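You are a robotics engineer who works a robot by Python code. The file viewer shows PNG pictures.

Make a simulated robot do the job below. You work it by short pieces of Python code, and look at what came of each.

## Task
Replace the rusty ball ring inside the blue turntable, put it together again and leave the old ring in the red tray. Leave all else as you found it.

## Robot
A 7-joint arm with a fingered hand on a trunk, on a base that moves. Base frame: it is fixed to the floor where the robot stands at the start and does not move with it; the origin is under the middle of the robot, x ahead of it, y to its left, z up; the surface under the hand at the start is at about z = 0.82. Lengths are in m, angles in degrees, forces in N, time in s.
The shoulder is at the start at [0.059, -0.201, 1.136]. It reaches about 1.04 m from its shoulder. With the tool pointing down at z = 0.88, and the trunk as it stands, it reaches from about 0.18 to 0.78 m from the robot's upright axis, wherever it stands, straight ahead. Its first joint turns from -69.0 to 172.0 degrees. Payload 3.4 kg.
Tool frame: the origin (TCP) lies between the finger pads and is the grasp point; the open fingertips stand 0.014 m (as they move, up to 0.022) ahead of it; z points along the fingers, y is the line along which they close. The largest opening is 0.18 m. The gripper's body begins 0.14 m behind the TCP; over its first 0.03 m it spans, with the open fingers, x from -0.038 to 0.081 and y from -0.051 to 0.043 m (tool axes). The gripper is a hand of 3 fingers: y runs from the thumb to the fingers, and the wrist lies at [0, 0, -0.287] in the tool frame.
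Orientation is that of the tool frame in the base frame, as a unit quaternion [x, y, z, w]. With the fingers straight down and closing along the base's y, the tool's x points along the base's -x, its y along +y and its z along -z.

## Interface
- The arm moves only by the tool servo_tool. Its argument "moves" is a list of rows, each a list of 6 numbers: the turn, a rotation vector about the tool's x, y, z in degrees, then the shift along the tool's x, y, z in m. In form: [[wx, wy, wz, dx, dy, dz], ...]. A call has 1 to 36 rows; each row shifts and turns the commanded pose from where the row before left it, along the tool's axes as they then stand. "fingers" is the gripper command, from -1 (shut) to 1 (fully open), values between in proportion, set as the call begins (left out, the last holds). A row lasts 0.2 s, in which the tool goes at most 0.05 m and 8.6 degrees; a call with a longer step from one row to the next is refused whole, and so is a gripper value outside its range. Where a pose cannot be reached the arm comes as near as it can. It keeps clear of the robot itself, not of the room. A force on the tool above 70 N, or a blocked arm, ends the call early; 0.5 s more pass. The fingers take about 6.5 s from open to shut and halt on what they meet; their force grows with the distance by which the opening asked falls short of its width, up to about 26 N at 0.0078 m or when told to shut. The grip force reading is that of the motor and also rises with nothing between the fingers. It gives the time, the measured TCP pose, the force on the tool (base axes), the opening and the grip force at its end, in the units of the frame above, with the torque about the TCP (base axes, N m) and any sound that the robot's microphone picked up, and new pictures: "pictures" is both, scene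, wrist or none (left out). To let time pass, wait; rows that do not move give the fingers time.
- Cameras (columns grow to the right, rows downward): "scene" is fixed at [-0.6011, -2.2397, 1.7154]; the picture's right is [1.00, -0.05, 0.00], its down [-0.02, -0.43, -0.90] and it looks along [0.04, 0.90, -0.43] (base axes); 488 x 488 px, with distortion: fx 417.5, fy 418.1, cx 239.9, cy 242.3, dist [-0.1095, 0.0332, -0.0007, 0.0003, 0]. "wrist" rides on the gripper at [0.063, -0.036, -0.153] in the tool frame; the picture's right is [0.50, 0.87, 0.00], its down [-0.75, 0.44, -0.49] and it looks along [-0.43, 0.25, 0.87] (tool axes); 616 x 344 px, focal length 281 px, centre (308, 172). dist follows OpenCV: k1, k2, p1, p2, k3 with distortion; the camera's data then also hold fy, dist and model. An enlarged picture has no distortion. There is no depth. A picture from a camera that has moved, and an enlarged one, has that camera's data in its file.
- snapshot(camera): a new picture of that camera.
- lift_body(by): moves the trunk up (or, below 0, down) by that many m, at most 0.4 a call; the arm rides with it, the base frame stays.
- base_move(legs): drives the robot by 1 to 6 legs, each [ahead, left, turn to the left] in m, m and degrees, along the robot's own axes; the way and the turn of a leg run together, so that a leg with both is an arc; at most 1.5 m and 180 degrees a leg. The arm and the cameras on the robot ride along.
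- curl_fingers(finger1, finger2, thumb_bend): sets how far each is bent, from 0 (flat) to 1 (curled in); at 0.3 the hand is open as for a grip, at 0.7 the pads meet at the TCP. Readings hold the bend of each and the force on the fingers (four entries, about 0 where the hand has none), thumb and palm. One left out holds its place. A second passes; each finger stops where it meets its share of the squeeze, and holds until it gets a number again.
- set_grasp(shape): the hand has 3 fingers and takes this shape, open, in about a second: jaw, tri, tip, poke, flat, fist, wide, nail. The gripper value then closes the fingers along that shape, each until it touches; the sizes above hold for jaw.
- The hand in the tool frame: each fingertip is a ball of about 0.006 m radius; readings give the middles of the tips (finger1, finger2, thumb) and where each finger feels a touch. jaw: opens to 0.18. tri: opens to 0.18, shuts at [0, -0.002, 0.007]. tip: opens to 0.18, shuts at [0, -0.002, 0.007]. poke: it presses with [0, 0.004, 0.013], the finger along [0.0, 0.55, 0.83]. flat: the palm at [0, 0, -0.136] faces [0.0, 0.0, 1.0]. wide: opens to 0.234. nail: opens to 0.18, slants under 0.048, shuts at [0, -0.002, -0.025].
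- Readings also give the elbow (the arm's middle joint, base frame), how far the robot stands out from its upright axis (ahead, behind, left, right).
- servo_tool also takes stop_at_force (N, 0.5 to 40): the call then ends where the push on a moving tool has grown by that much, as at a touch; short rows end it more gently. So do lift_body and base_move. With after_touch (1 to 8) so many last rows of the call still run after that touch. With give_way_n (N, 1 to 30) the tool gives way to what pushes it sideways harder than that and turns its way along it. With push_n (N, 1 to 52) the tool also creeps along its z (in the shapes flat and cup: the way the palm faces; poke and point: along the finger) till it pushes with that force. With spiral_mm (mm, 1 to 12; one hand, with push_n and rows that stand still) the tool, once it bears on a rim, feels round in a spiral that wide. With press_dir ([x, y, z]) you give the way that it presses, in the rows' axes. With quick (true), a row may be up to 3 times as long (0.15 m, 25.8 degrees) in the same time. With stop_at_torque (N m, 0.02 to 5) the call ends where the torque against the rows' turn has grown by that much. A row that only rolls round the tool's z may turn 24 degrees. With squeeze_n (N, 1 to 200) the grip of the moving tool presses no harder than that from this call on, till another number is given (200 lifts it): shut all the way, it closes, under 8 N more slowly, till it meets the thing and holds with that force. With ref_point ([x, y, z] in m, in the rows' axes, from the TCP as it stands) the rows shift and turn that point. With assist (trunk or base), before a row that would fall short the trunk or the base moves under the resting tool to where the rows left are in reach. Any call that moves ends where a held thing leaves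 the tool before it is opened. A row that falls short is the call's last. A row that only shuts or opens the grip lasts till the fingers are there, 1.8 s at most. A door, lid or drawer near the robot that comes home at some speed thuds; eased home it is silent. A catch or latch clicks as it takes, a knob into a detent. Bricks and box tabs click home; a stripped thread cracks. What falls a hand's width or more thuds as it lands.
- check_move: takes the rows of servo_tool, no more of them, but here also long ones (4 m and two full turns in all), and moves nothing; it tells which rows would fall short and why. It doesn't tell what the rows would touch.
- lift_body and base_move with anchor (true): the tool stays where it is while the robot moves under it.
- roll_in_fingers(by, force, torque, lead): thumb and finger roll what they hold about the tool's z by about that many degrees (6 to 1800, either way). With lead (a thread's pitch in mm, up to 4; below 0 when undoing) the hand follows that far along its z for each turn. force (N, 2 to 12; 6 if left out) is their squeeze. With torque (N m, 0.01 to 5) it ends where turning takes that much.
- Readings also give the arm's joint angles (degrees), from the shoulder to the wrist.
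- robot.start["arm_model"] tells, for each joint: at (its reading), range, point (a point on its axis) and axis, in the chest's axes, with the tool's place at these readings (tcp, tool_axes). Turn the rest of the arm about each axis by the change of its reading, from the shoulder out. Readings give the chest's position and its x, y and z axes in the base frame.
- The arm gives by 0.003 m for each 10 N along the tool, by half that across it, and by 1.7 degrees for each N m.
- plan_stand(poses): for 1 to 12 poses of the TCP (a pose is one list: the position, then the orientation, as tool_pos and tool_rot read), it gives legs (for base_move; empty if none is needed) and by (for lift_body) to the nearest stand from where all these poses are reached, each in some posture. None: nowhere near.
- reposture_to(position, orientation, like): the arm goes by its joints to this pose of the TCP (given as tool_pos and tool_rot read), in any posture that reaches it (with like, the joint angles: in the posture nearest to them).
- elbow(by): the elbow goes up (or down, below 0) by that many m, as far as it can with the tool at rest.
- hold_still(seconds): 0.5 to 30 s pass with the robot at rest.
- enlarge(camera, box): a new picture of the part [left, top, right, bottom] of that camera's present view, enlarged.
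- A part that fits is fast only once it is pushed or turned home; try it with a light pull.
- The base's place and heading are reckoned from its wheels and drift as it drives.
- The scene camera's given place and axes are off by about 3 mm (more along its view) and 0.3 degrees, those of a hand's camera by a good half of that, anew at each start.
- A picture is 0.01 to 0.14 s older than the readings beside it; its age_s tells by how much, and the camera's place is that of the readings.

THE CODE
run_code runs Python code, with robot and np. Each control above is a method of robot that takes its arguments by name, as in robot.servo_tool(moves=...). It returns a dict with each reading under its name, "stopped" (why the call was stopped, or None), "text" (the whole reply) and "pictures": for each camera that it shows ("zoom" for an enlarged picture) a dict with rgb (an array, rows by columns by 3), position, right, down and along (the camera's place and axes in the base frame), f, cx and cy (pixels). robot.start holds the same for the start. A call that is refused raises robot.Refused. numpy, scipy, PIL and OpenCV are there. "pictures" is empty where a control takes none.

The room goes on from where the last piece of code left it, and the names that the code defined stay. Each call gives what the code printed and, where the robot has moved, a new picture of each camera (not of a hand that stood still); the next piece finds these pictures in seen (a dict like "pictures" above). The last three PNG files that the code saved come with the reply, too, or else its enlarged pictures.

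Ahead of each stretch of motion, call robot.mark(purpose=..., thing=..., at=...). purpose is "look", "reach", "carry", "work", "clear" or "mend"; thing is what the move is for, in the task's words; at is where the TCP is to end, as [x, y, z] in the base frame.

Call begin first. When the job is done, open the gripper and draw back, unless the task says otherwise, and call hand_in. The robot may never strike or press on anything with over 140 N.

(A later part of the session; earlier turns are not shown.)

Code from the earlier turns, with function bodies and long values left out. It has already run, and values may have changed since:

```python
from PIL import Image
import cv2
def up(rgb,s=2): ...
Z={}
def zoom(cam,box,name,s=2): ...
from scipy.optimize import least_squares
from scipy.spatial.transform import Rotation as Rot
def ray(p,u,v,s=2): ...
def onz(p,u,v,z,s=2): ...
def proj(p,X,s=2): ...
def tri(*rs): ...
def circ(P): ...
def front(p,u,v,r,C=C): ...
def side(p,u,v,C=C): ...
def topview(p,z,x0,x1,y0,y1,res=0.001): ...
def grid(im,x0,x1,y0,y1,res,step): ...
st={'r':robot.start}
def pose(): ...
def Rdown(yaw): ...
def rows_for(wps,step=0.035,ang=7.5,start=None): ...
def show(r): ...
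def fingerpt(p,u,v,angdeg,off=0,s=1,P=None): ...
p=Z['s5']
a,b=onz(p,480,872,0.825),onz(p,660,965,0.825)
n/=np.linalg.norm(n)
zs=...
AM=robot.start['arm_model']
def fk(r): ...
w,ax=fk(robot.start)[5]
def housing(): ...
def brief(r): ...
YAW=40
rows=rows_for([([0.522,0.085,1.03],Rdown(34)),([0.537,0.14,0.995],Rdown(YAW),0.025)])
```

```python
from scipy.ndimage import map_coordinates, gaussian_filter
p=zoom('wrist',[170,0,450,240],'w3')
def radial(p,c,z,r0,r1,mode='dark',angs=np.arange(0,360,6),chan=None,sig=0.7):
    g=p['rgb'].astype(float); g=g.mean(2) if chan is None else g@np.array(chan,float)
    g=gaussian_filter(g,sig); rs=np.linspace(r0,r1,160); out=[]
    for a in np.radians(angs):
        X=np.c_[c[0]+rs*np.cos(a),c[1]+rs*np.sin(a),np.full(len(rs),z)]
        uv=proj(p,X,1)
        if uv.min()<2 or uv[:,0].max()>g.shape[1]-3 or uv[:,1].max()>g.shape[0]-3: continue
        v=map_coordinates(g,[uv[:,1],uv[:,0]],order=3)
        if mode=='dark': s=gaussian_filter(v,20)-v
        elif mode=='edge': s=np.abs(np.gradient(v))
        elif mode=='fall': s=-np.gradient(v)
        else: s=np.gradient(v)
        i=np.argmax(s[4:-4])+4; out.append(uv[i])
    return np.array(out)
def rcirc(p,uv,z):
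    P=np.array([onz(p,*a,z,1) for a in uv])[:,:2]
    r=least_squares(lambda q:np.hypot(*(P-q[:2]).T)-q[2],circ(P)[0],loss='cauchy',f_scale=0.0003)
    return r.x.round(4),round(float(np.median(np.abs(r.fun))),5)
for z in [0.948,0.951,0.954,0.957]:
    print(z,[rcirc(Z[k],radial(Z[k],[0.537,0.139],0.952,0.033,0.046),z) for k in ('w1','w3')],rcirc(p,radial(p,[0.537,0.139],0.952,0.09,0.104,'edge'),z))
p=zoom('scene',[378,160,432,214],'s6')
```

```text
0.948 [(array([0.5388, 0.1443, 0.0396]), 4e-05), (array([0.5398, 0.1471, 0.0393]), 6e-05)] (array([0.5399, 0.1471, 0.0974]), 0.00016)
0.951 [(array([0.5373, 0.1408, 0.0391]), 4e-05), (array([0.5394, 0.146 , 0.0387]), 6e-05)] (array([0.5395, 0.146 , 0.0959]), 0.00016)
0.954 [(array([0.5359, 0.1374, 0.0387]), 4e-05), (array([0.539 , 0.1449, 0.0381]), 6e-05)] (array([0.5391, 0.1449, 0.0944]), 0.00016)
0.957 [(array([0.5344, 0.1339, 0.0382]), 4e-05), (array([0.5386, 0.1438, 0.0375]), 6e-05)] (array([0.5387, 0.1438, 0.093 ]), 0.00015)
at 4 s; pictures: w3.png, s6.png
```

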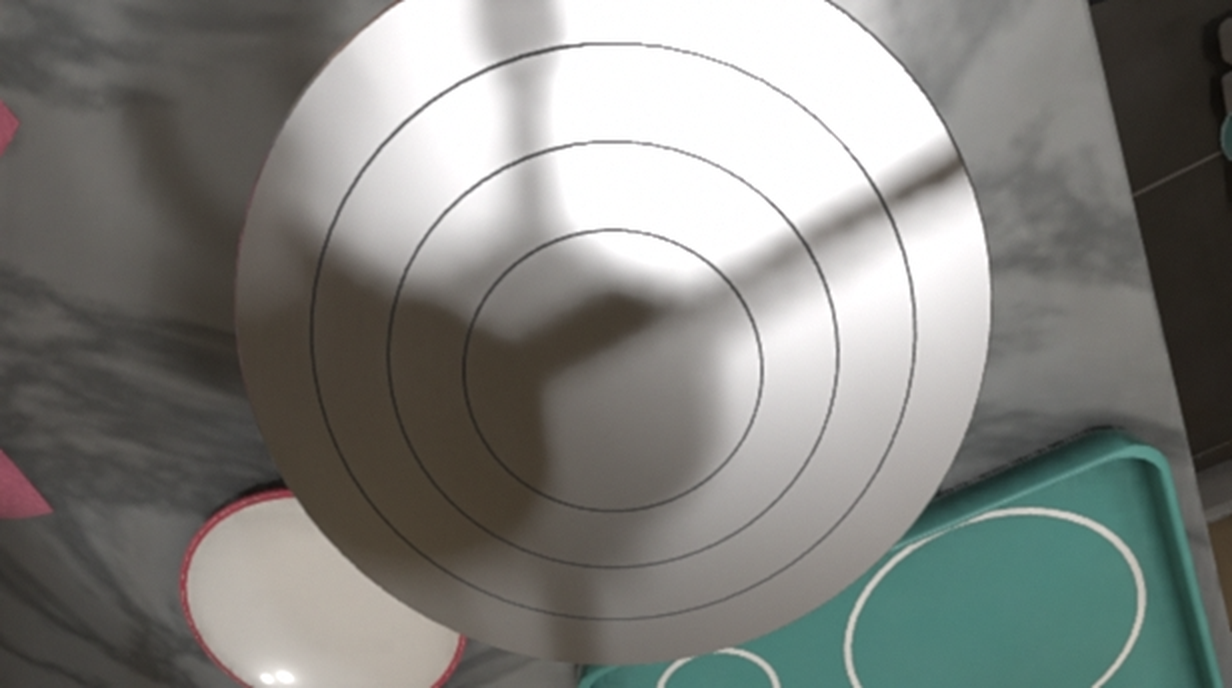

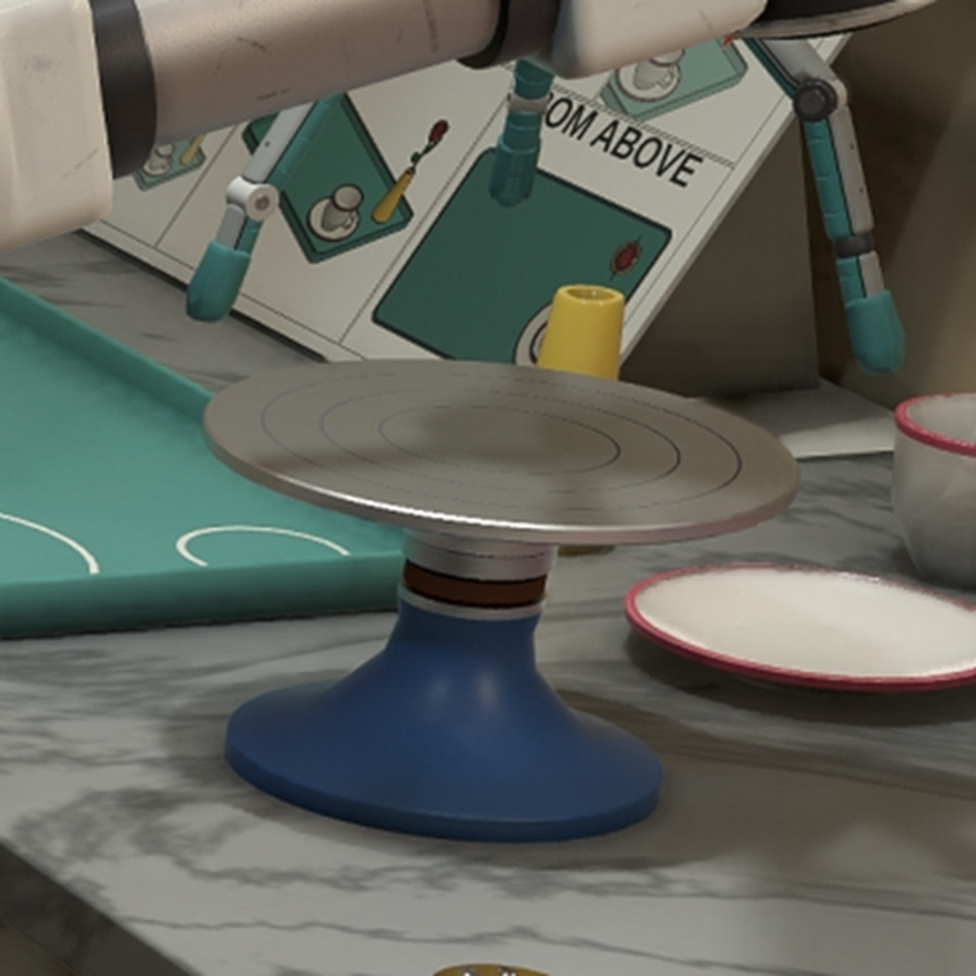

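```python
def tips():
    p,R=pose(); return R.apply(st['r']['fingertips'])+p
print(tips(),proj(Z['s6'],tips()))
im=np.array(up(Z['s6']['rgb']))
for X,uv in zip(tips(),proj(Z['s6'],tips())):
    cv2.circle(im,tuple(int(x) for x in uv.round()),int(0.006*2*Z['s6']['f']/((X-Z['s6']['position'])@Z['s6']['along'])),(255,0,0),1)
Image.fromarray(im).save('o.png')
w=seen['wrist'];im=np.array(up(w['rgb']))
for X,uv in zip(tips(),proj(w,tips())):
    cv2.circle(im,tuple(int(x) for x in uv.round()),int(0.006*2*w['f']/((X-w['position'])@w['along'])),(255,0,0),1)
Image.fromarray(im).save('o2.png')
print(proj(Z['s6'],[[0.540,0.148,0.945],[0.5395,0.146,0.951]]))
```

```text
[[0.41437551 0.12020372 1.00412568]
 [0.57838292 0.25736005 1.0045375 ]
 [0.6158464  0.0448534  1.00493871]] [[200.76851851 320.4755744 ]
 [499.24182356 206.20132764]
 [865.28798451 373.30028048]]
[[491.4336599  454.04654597]
 [495.30047228 439.56186718]]
at 4 s; pictures: o.png, o2.png
```

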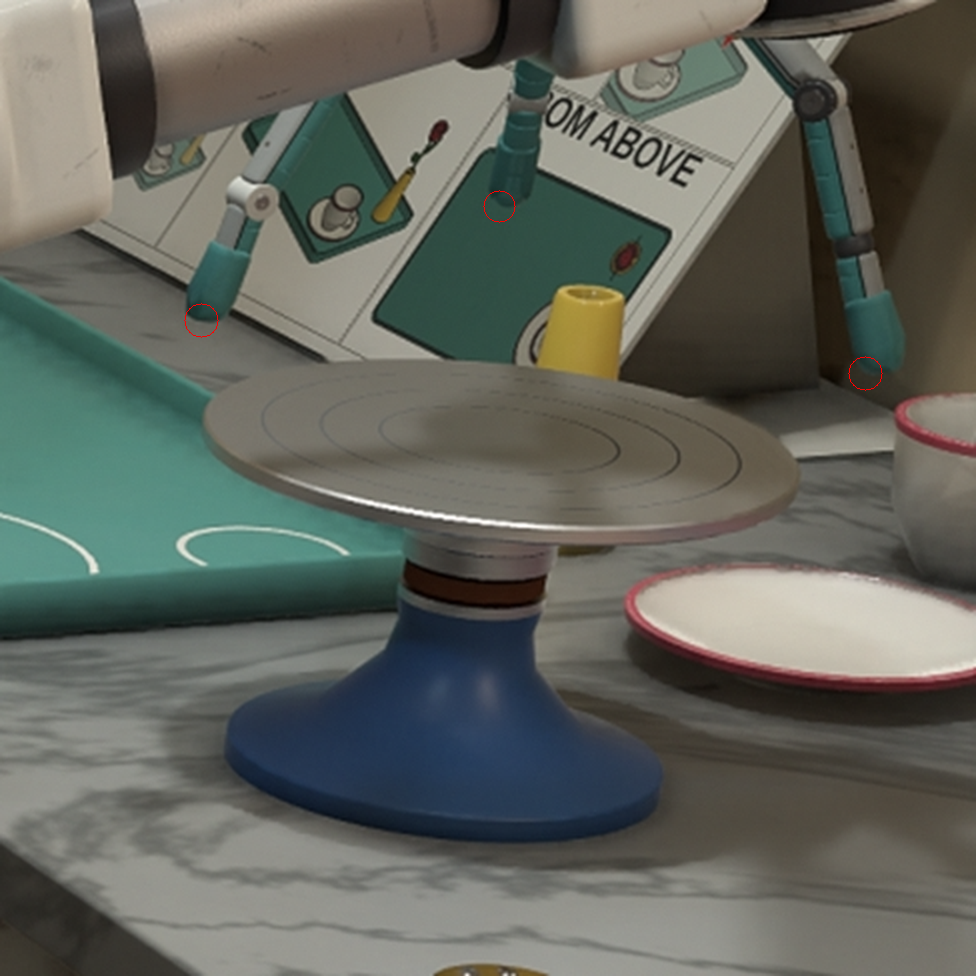

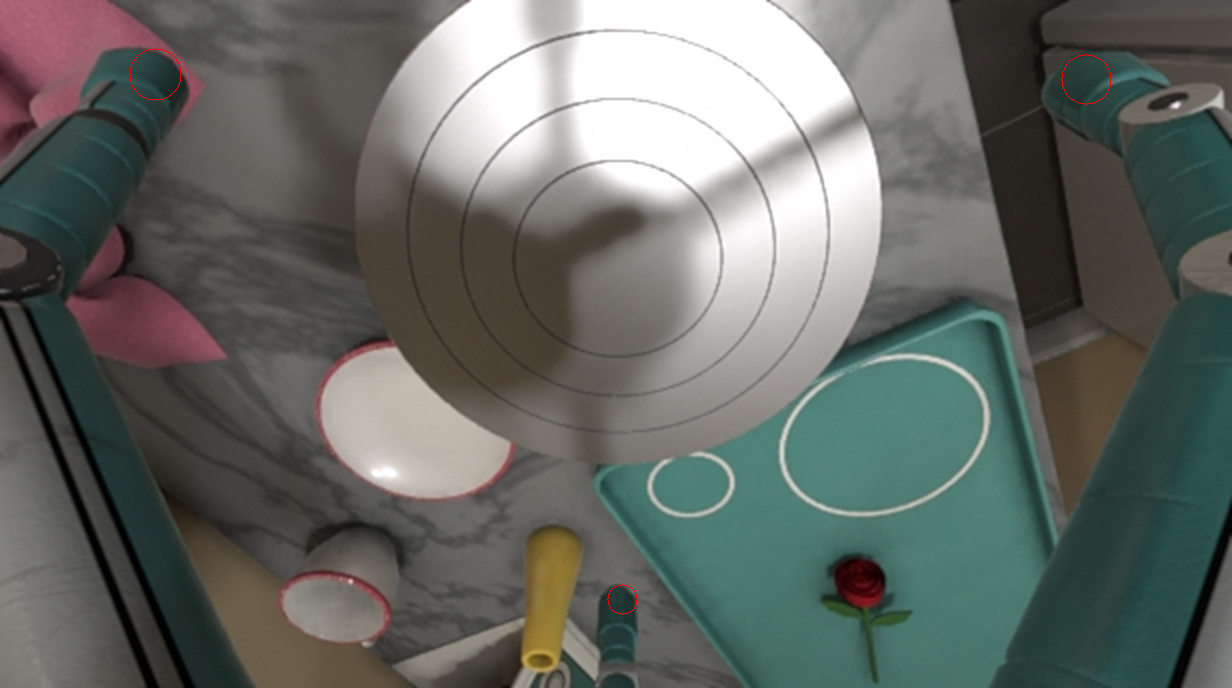

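```python
SOFF=np.array([10,-15])/2/Z['s6']['f']
_zoom=zoom
def zoom(cam,box,name,s=2):
    p=_zoom(cam,box,name,s)
    if cam=='scene':
        p['cx']+=SOFF[0]*p['f']; p['cy']+=SOFF[1]*p['f']
    return p
for k in ['s1','s2','s3','s4','s5','s6']:
    Z[k]['cx']+=SOFF[0]*Z[k]['f']; Z[k]['cy']+=SOFF[1]*Z[k]['f']
C=np.array([0.540,0.148]); STILL=[0,0,0,0,0,0]
r=brief(robot.servo_tool(moves=rows_for([([*C,0.96],Rdown(YAW),0.02),([*C,0.933],None,0.012)]),pictures='none'))
r=show(robot.servo_tool(moves=[STILL]*3,fingers=-1,squeeze_n=18))
p=zoom('scene',[378,165,432,219],'s7')
```

```text
{'stopped': None, 'time': 5.7, 'tool_pos': [0.5412, 0.1478, 0.936], 'tool_rot': [-0.345, 0.939, 0.002, -0.004], 'wrist_force': [-0.3, -0.4, -0.1], 'wrist_torque': [-0.01, 0.03, -0.01], 'gripper_width': 0.233, 'grip_force': 0.1, 'shape': 'wide', 'bend': [0.11, 0.11, 0.31], 'finger forces': [0.0, 0.0, 0.0, 0.0, 0.0, 0.1], 'fingertips': [[0.1068, 0.0621, -0.0099], [-0.107, 0.0622, -0.0098], [0.0005, -0.1249, -0.0095]], 'joint angles': [108.6, 3.5, -92.7, 71.7, -78.7, 91.7, 117.8], 'elbow': [0.4406, -0.1923, 1.2101], "joints allow a turn about the tool's z of": [50.0, -290.0], 'robot x, y, heading': [-0.0024, -0.003, 0.0]} housing [0.651 0.109 1.225]
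time: 8.1
tool_pos: [0.5423, 0.149, 0.9375]
tool_rot: [-0.344, 0.939, 0.001, -0.002]
wrist_force: [0.0, -0.5, 2.5]
mean force: [0.42, -0.09, 1.01]
wrist_torque: [0.0, -0.02, 0.01]
gripper_width: 0.2006
grip_force: 18.0
shape: wide
bend: [0.23, 0.27, 0.32]
finger forces: [17.8, 18.3, 0.0, 0.0, 19.4, 0.0]
fingertips: [[0.0923, 0.0542, 0.0016], [-0.0874, 0.0508, 0.0033], [0.0001, -0.1041, 0.002]]
touch: [[0.0889, 0.0509, -0.0066], [-0.083, 0.0489, -0.0047], [0.0002, -0.0974, -0.0069]]
joint angles: [108.7, 3.4, -92.6, 71.6, -78.7, 91.7, 117.8]
elbow: [0.4383, -0.1941, 1.2108]
joints allow a turn about the tool's z of: [50.0, -290.0]
trunk travel left (down, up): [-0.244, 0.298]
robot x, y, heading: [-0.0024, -0.003, 0.0]
stands out: [0.651, 0.255, 0.252, 0.271]
chest position: [0.0445, -0.0008, 1.139]
chest axes: [[0.9909, 0.0002, -0.1343], [0.0, 1.0, 0.0016], [0.1343, -0.0016, 0.9909]]
at 8 s; pictures: scene, wrist, s7.png
```

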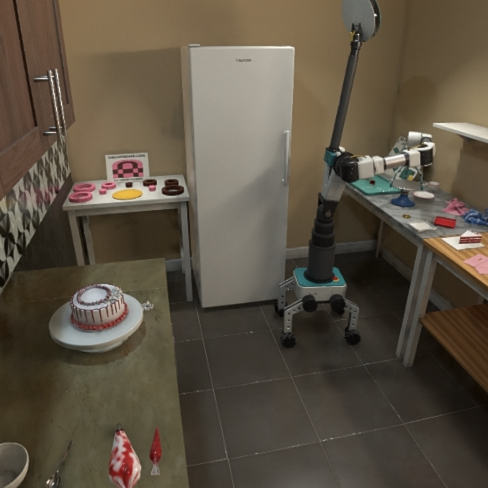

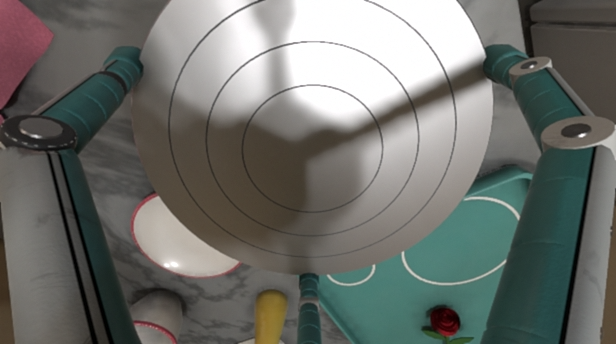

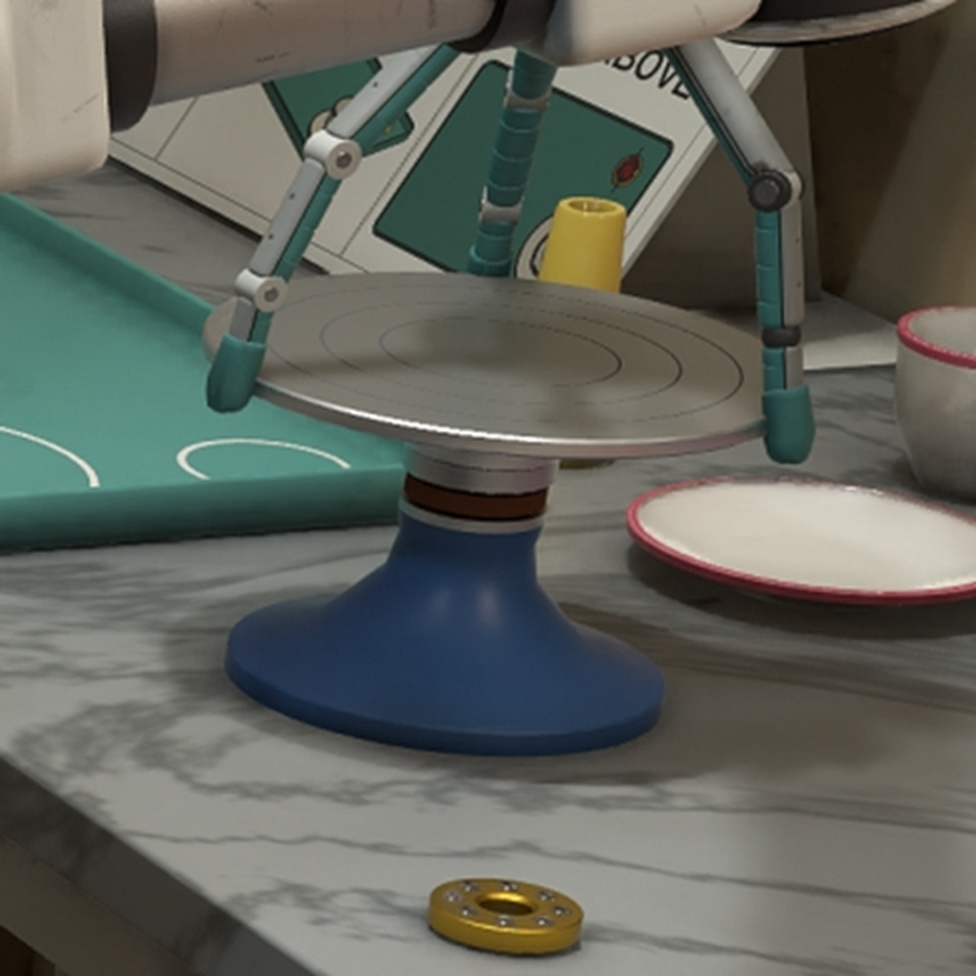

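```python
G0=st['r']; p,R=pose()
T=R.apply(G0['touch'])+p; print(T,circ(T),circ(G0['touch']))
w=seen['wrist']; WG0=w
for z in [0.943,0.945,0.947]: print(z,rcirc(w,radial(w,C,0.945,0.033,0.046),z))
robot.mark(purpose='carry',thing='plate of the blue turntable',at=[0.61,-0.012,0.848])
r=show(robot.servo_tool(moves=[[0,0,0,0,0,-d] for d in (0.003,0.005,0.007,0.009,0.01,0.012,0.012,0.007)]))
p=zoom('scene',[378,160,432,214],'s8')
```

```text
[[0.44158809 0.13042169 0.94453828]
 [0.57408885 0.23994266 0.94210444]
 [0.60509722 0.07451796 0.94408362]] (array([0.53881071, 0.14771131, 0.09874801]), np.float64(1.8130112688918842e-10)) (array([0.00351552, 0.00129321, 0.09874889]), np.float64(1.8265186585431081e-10))
0.943 (array([0.5411, 0.1501, 0.0406]), 3e-05)
0.945 (array([0.5408, 0.1492, 0.0401]), 3e-05)
0.947 (array([0.5405, 0.1482, 0.0395]), 3e-05)
time: 9.8
tool_pos: [0.5405, 0.149, 0.9871]
tool_rot: [-0.341, 0.94, 0.005, 0.0]
wrist_force: [0.3, -1.0, 0.9]
wrist_torque: [0.0, 0.01, -0.03]
gripper_width: 0.0903
grip_force: 0.1
shape: wide
bend: [0.52, 0.56, 0.46]
finger forces: [0.0, 0.0, 0.0, 0.0, 0.0, 0.0]
fingertips: [[0.0398, 0.0234, 0.0068], [-0.033, 0.0191, 0.0069], [-0.0001, -0.0607, 0.0066]]
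joint angles: [112.3, 3.1, -90.3, 69.6, -76.2, 95.4, 117.1]
elbow: [0.4306, -0.1884, 1.232]
joints allow a turn about the tool's z of: [60.0, -290.0]
trunk travel left (down, up): [-0.245, 0.298]
robot x, y, heading: [-0.0024, -0.0031, 0.0]
stands out: [0.651, 0.255, 0.236, 0.27]
chest position: [0.0446, -0.0008, 1.139]
chest axes: [[0.9909, 0.0002, -0.1344], [0.0, 1.0, 0.0015], [0.1344, -0.0015, 0.9909]]
stopped in row 7: the held thing left the tool; the commanded pose is now the measured one
at 10 s; pictures: scene, wrist, s8.png
```

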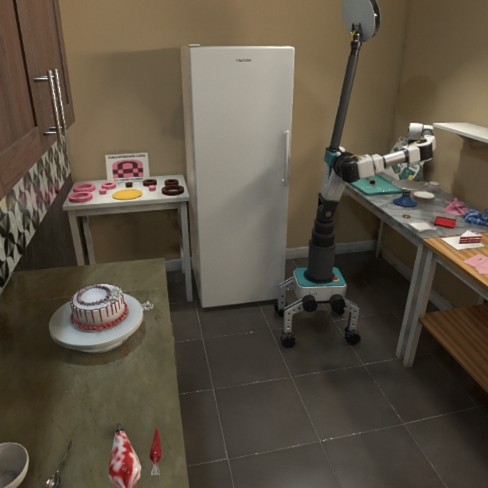

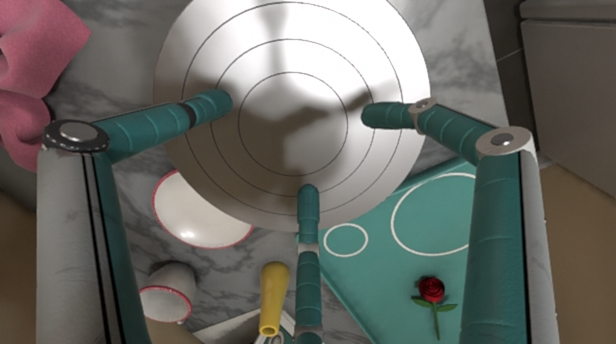

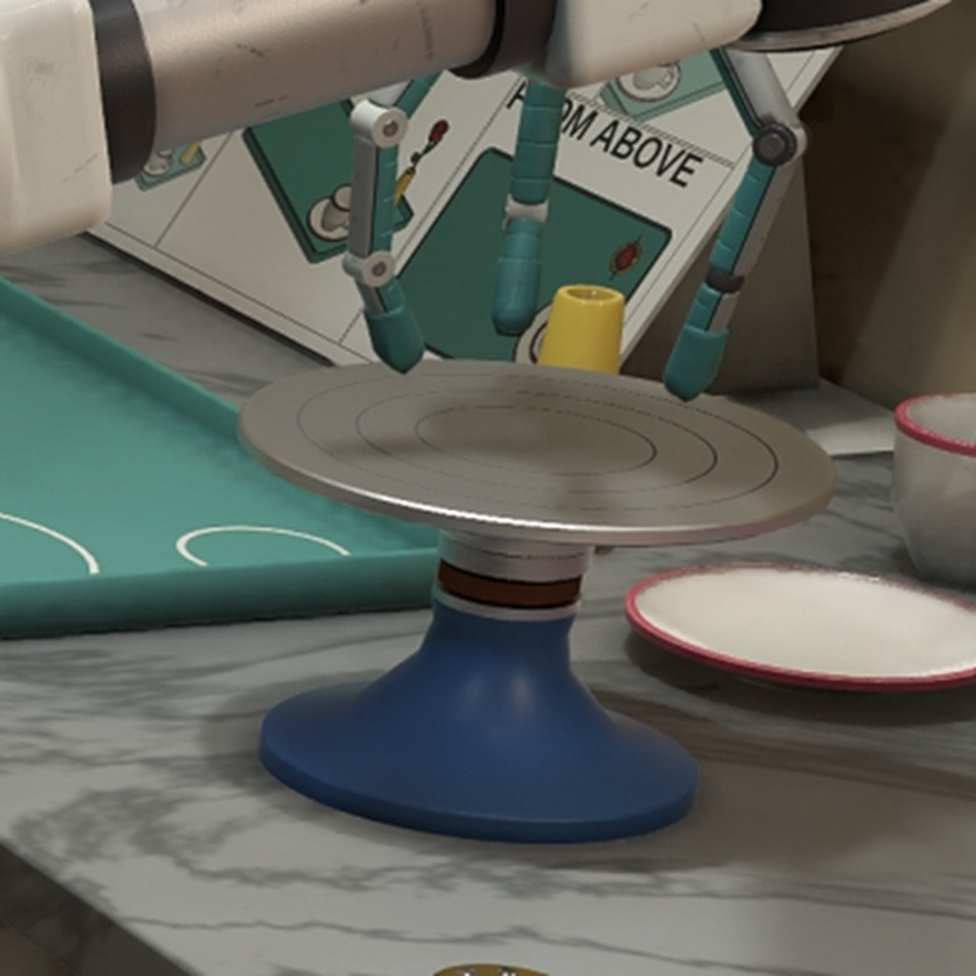

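```python
w=seen['wrist']
c=onz(w,293,121,0.945,1)[:2]
for z in [0.943,0.945,0.947]: print(z,rcirc(w,radial(w,c,0.945,0.033,0.046),z))
PG=(np.array(G0['tool_pos']),Rot.from_quat(G0['tool_rot']))
print('f1 knuckle',fingerpt(WG0,577,131,30,0.009,P=PG),'2nd',fingerpt(WG0,532,66,30,0.007,P=PG),'thumb kn',fingerpt(WG0,31,131,-90,0.009,P=PG))
print('scene f1',[fingerpt(Z['s7'],*a,30,o,2,P=PG) for a,o in [((343,158),.009),((270,293),.007)]],'thumb',[fingerpt(Z['s7'],*a,-90,o,2,P=PG) for a,o in [((768,187),.009),((782,335),.0)]])
p=zoom('scene',[394,166,424,190],'s9')
p=zoom('wrist',[340,70,480,160],'w4')
up(Z['s7']['rgb'][60:250,80:430],4).save('o.png')
```

```text
0.943 (array([0.5531, 0.1475, 0.0405]), 3e-05)
0.945 (array([0.5527, 0.1468, 0.0401]), 3e-05)
0.947 (array([0.5524, 0.1461, 0.0397]), 3e-05)
f1 knuckle (np.float64(0.0791), np.float64(-0.089)) 2nd (np.float64(0.0982), np.float64(-0.0436)) thumb kn (np.float64(0.0804), np.float64(-0.0914))
scene f1 [(np.float64(0.0858), np.float64(-0.0856)), (np.float64(0.1041), np.float64(-0.0376))] thumb [(np.float64(0.0838), np.float64(-0.0873)), (np.float64(0.095), np.float64(-0.0353))]
at 12 s; pictures: s9.png, w4.png, o.png
```

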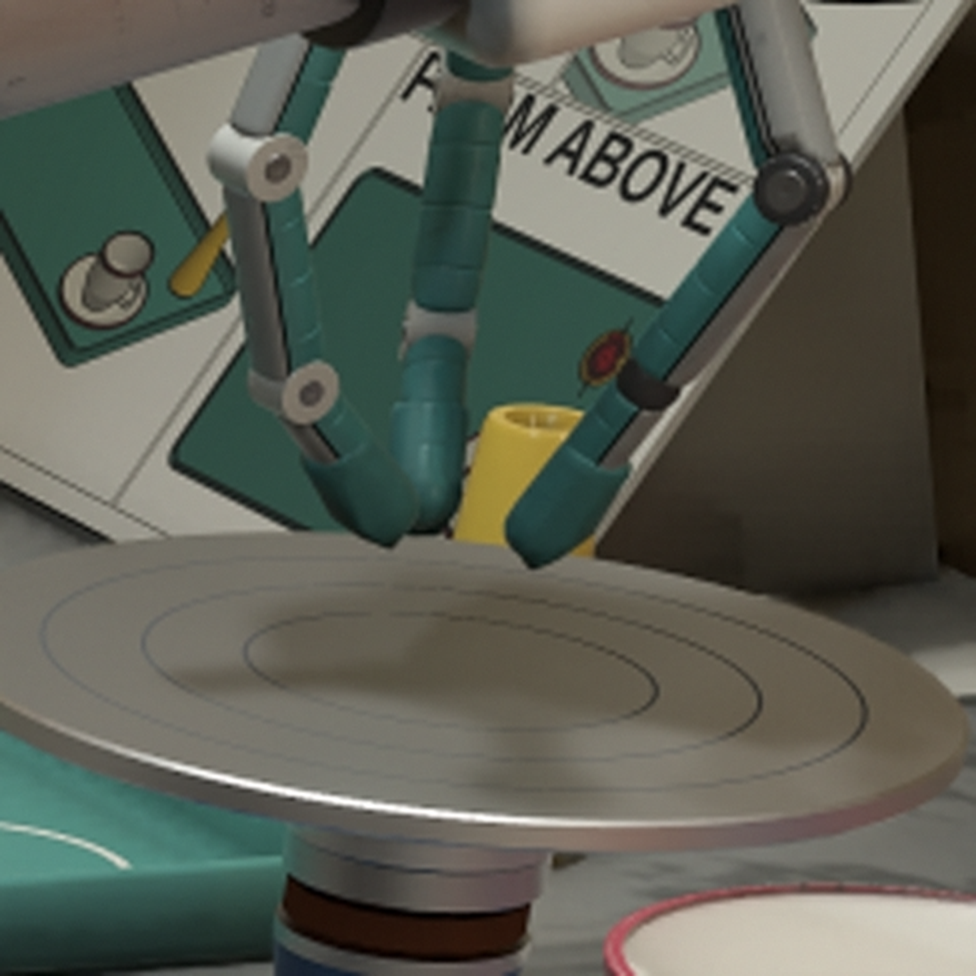

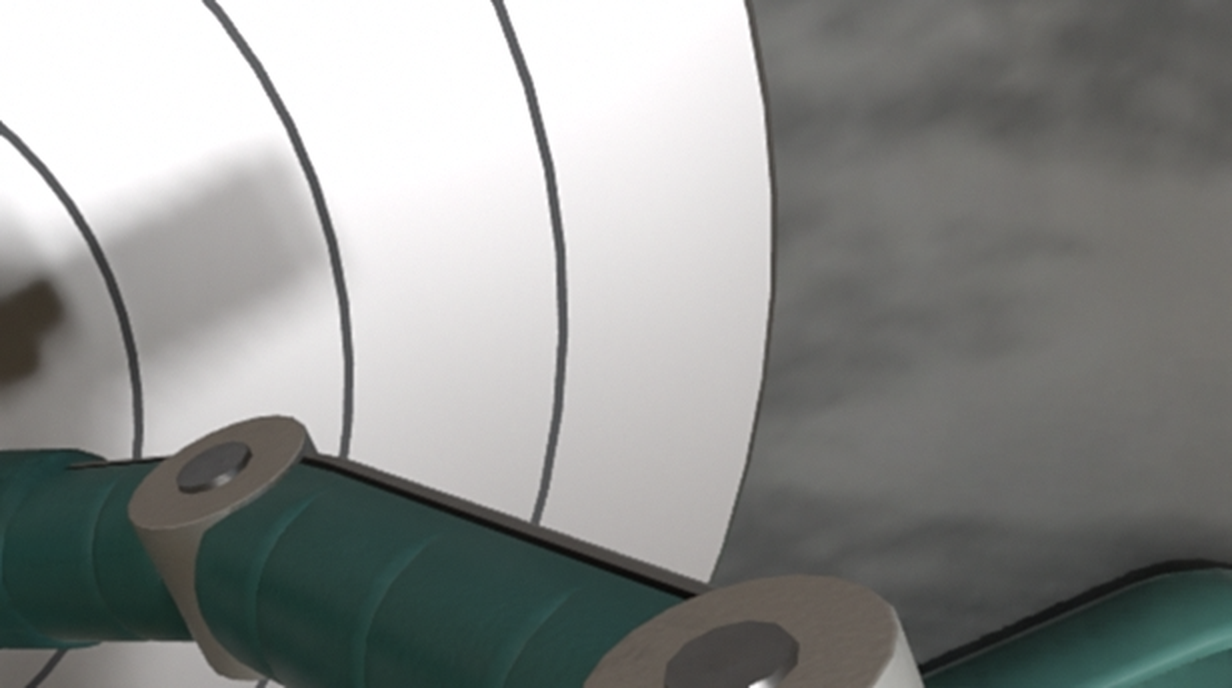

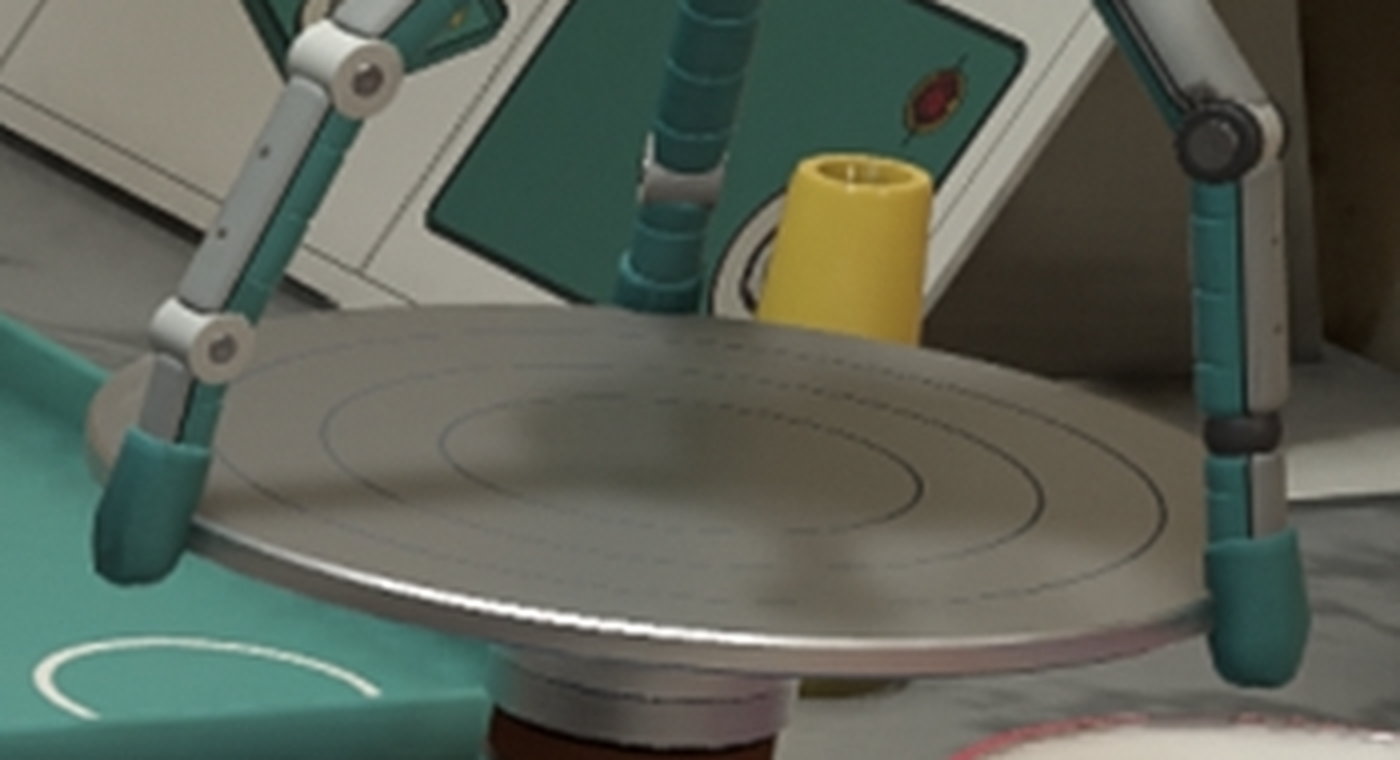

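```python
def sh(r):
    st['r']=r
    ks=['time','tool_pos','tool_rot','wrist_force','mean force','wrist_torque','gripper_width','grip_force','bend','finger forces','fingertips','touch','stopped']
    print('; '.join(f'{k}: {r[k]}' for k in ks if k in r), '| housing',housing())
    for l in r['text'].split('\n'):
        if l.split(':')[0] not in ks+['shape','joint angles','elbow',"joints allow a turn about the tool's z of",'trunk travel left (down, up)','robot x, y, heading','stands out','chest position','chest axes']: print('   >>',l)
    return r
C=np.array([0.5515,0.146])
robot.mark(purpose='mend',thing='plate of the blue turntable',at=[*C,0.925])
sh(robot.set_grasp(shape='wide'))
sh(robot.servo_tool(moves=rows_for([([*C,0.96],Rdown(YAW),0.015),([*C,0.924],None,0.012)]),pictures='none'))
p=zoom('scene',[378,165,432,219],'s10')
```

```text
time: 13.4; tool_pos: [0.5405, 0.1489, 0.9872]; tool_rot: [-0.341, 0.94, 0.005, -0.001]; wrist_force: [-0.6, 0.6, 0.1]; wrist_torque: [0.02, 0.06, -0.01]; gripper_width: 0.0735; grip_force: 0.0; bend: [0.54, 0.54, 0.53]; finger forces: [0.1, 0.1, 0.0, 0.1, 0.0, 0.1]; fingertips: [[0.0371, 0.0214, 0.0074], [-0.0366, 0.0222, 0.0073], [0.0005, -0.044, 0.0073]]; stopped: None | housing [0.649 0.107 1.277]
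time: 15.0; tool_pos: [0.5525, 0.1455, 0.9236]; tool_rot: [-0.342, 0.94, -0.002, 0.001]; wrist_force: [-0.6, 0.3, -1.1]; wrist_torque: [-0.01, -0.04, 0.05]; gripper_width: 0.2334; grip_force: 0.0; bend: [0.11, 0.1, 0.31]; finger forces: [0.1, 0.1, 0.1, 0.1, 0.0, 0.0]; fingertips: [[0.1064, 0.0613, -0.0104], [-0.1072, 0.0623, -0.0105], [0.0005, -0.1245, -0.0088]]; stopped: None | housing [0.659 0.104 1.215]
at 15 s; pictures: scene, wrist, s10.png
```

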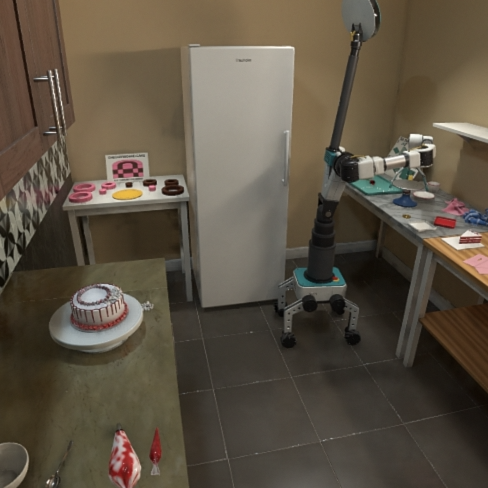

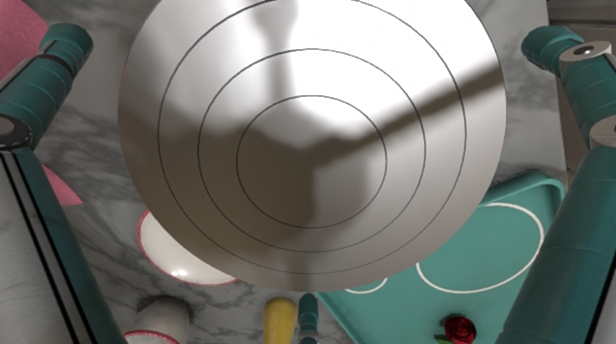

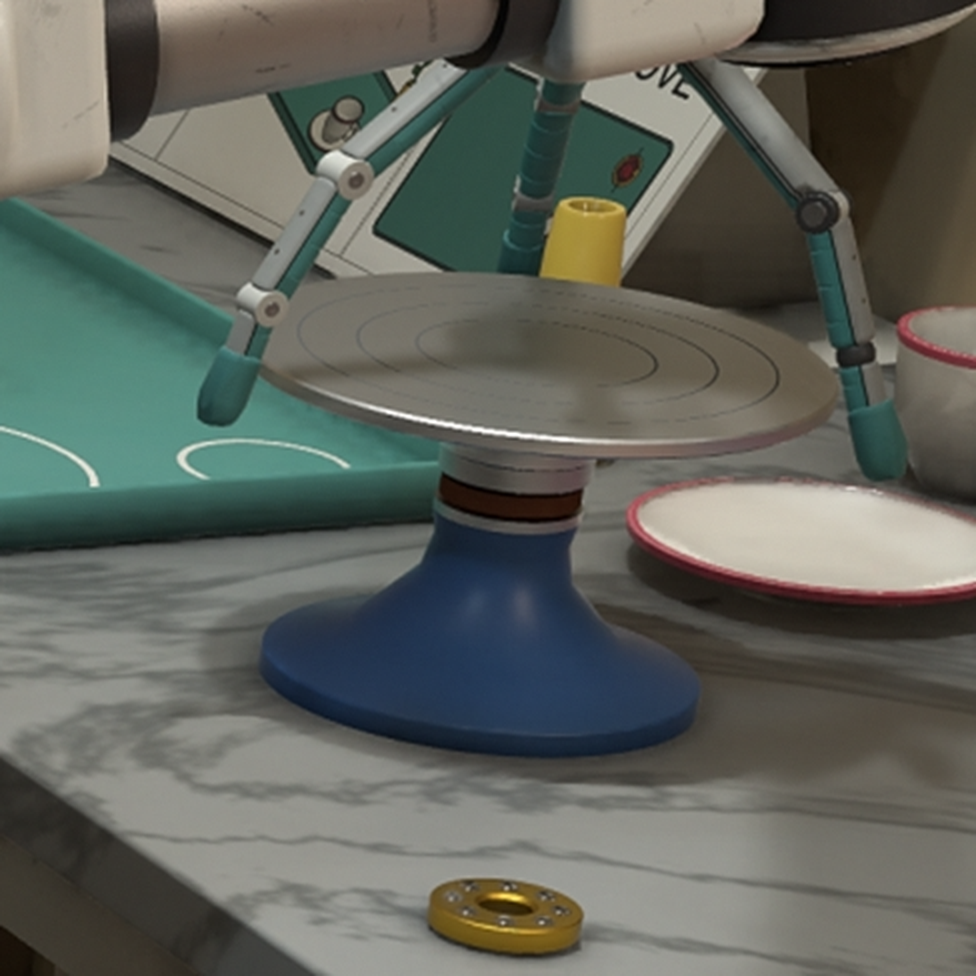

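```python
def platefit(w,c0,z0):
    uv=radial(w,c0,z0,0.033,0.047); 
    (x,y,r),e=rcirc(w,uv,z0)
    P=np.array([onz(w,*a,z0,1) for a in uv])[:,:2]
    q=least_squares(lambda q:np.hypot(*(P-q[:2]).T)-q[2],[x,y,r],loss='cauchy',f_scale=0.0003).x
    o=w['position']; X=o+(np.array([q[0],q[1],z0])-o)*0.0401/q[2]
    p,R=pose()
    return X.round(4),R.inv().apply(X-p).round(4),e
print(platefit(seen['wrist'],C,0.945))
r=sh(robot.servo_tool(moves=[STILL]*3,fingers=-1,squeeze_n=12,pictures='wrist'))
print(platefit(r['pictures']['wrist'],C,0.945))
if r['grip_force']>8:
    r=sh(robot.servo_tool(moves=[[0,0,0,0,0,-0.003]]*2+[STILL]*3,pictures='wrist'))
    print(platefit(r['pictures']['wrist'],C,0.947))
p=zoom('scene',[378,165,432,219],'s11')
```

```text
(array([0.5532, 0.1475, 0.9447]), array([-0.0019,  0.001 , -0.0211]), 3e-05)
time: 17.1; tool_pos: [0.5522, 0.1452, 0.9248]; tool_rot: [-0.343, 0.939, -0.003, 0.001]; wrist_force: [1.0, -0.3, 2.1]; mean force: [-0.07, -0.3, 0.77]; wrist_torque: [-0.02, 0.02, 0.02]; gripper_width: 0.2048; grip_force: 12.0; bend: [0.23, 0.25, 0.32]; finger forces: [14.1, 12.6, 0.1, 0.0, 14.7, 0.0]; fingertips: [[0.0916, 0.053, 0.0008], [-0.0905, 0.052, 0.0024], [0.0001, -0.1065, 0.0002]]; touch: [[0.0872, 0.0512, -0.0186], [-0.0864, 0.0492, -0.0169], [-0.0005, -0.0977, -0.0187]]; stopped: None | housing [0.658 0.105 1.216]
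(array([0.5531, 0.1466, 0.9448]), array([-0.0016,  0.0004, -0.02  ]), 3e-05)
time: 18.2; tool_pos: [0.5521, 0.1463, 0.9285]; tool_rot: [-0.343, 0.939, -0.003, 0.001]; wrist_force: [0.8, 0.5, -7.2]; mean force: [-0.28, 0.1, -6.53]; wrist_torque: [-0.02, -0.04, -0.02]; gripper_width: 0.2046; grip_force: 12.4; bend: [0.23, 0.25, 0.32]; finger forces: [14.2, 11.6, 0.0, 0.1, 13.4, 0.0]; fingertips: [[0.0916, 0.053, 0.0008], [-0.0905, 0.052, 0.0024], [-0.0001, -0.1069, 0.0016]]; touch: [[0.087, 0.0504, -0.0183], [-0.0851, 0.0505, -0.0114], [0.0002, -0.0977, -0.0178]]; stopped: None | housing [0.658 0.104 1.22 ]
(array([0.5519, 0.1472, 0.9447]), array([-0.0004,  0.0007, -0.0162]), 0.00022)
at 18 s; pictures: scene, wrist, s11.png
```

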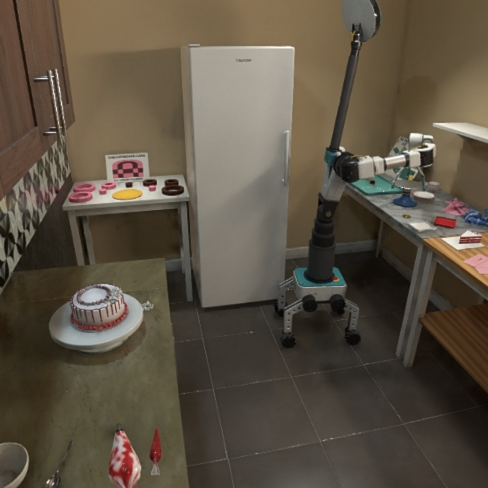

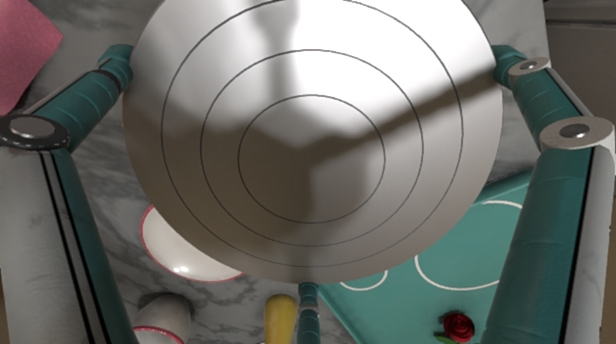

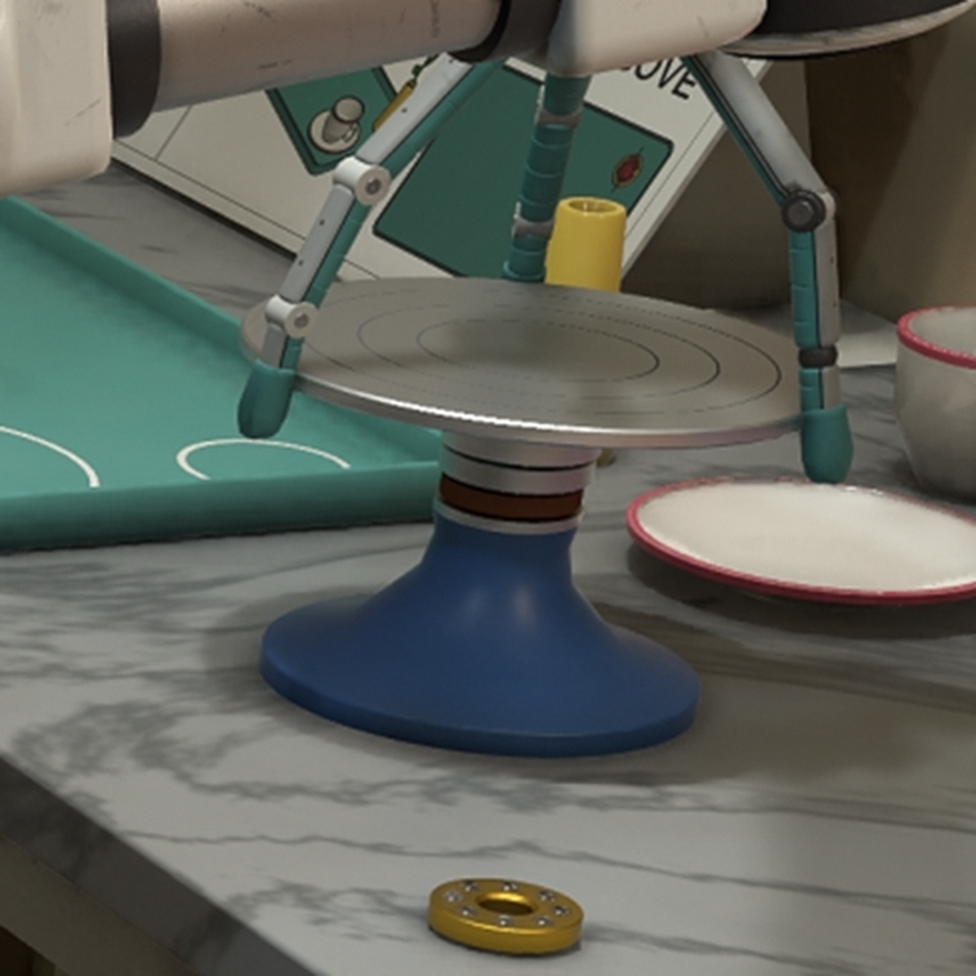

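```python
def plate3d(w,X0,n0=(0,0)):
    # fit the engraved circles (r = .04,.06,.08) : centre and tilt
    obs=[]
    for rr in (0.0401,0.06015,0.0802):
        uv=radial(w,X0,X0[2],rr-0.007,rr+0.007)
        obs+= [(ray(w,*a,1)[1],rr) for a in uv]
    D=np.array([o[0] for o in obs]); RR=np.array([o[1] for o in obs]); o=w['position']
    def f(q):
        n=np.array([q[3],q[4],1.]); t=((q[:3]-o)@n)/(D@n)
        return np.linalg.norm(o+D*t[:,None]-q[:3],axis=1)-RR
    s=least_squares(f,[*X0,*n0],loss='soft_l1',f_scale=0.0005,x_scale=[.001]*3+[.01]*2)
    s=least_squares(f,s.x,loss='cauchy',f_scale=0.0001,x_scale=[.001]*3+[.01]*2); q=s.x
    return dict(c=q[:3].round(4),tilt=np.degrees(q[3:]).round(2),err=round(float(np.median(abs(s.fun))),5))
print('first grip',plate3d(WG0,[0.5408,0.149,0.945]))
print('now',plate3d(seen['wrist'],[0.552,0.147,0.945]))
sh(robot.hold_still(seconds=1.0))
w=robot.snapshot(camera='wrist')['pictures']['wrist']
print('after',plate3d(w,[0.552,0.147,0.945]))
p=zoom('wrist',[270,255,350,330],'w5')
p=zoom('wrist',[470,30,580,110],'w6')
p=zoom('scene',[394,176,420,202],'s12')
```

```text
first grip {'c': array([0.5408, 0.1492, 0.9449]), 'tilt': array([-0.09, -0.07]), 'err': 3e-05}
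now {'c': array([0.5518, 0.1469, 0.9458]), 'tilt': array([0.74, 1.55]), 'err': 4e-05}
time: 19.2; tool_pos: [0.5521, 0.1462, 0.9289]; tool_rot: [-0.342, 0.94, -0.001, 0.002]; wrist_force: [0.2, 1.3, -6.4]; mean force: [-0.32, 0.11, -6.53]; wrist_torque: [0.04, 0.03, 0.01]; gripper_width: 0.2043; grip_force: 12.2; bend: [0.23, 0.25, 0.32]; finger forces: [14.5, 10.9, 0.1, 0.0, 13.3, 0.0]; fingertips: [[0.0916, 0.053, 0.0008], [-0.0905, 0.052, 0.0024], [-0.0001, -0.1069, 0.0016]]; touch: [[0.0874, 0.0502, -0.0173], [-0.085, 0.05, -0.011], [0.0002, -0.0984, -0.0156]]; stopped: None | housing [0.657 0.104 1.22 ]
after {'c': array([0.5518, 0.1468, 0.9458]), 'tilt': array([1.12, 1.58]), 'err': 3e-05}
at 19 s; pictures: scene, wrist, w5.png, w6.png, s12.png
```

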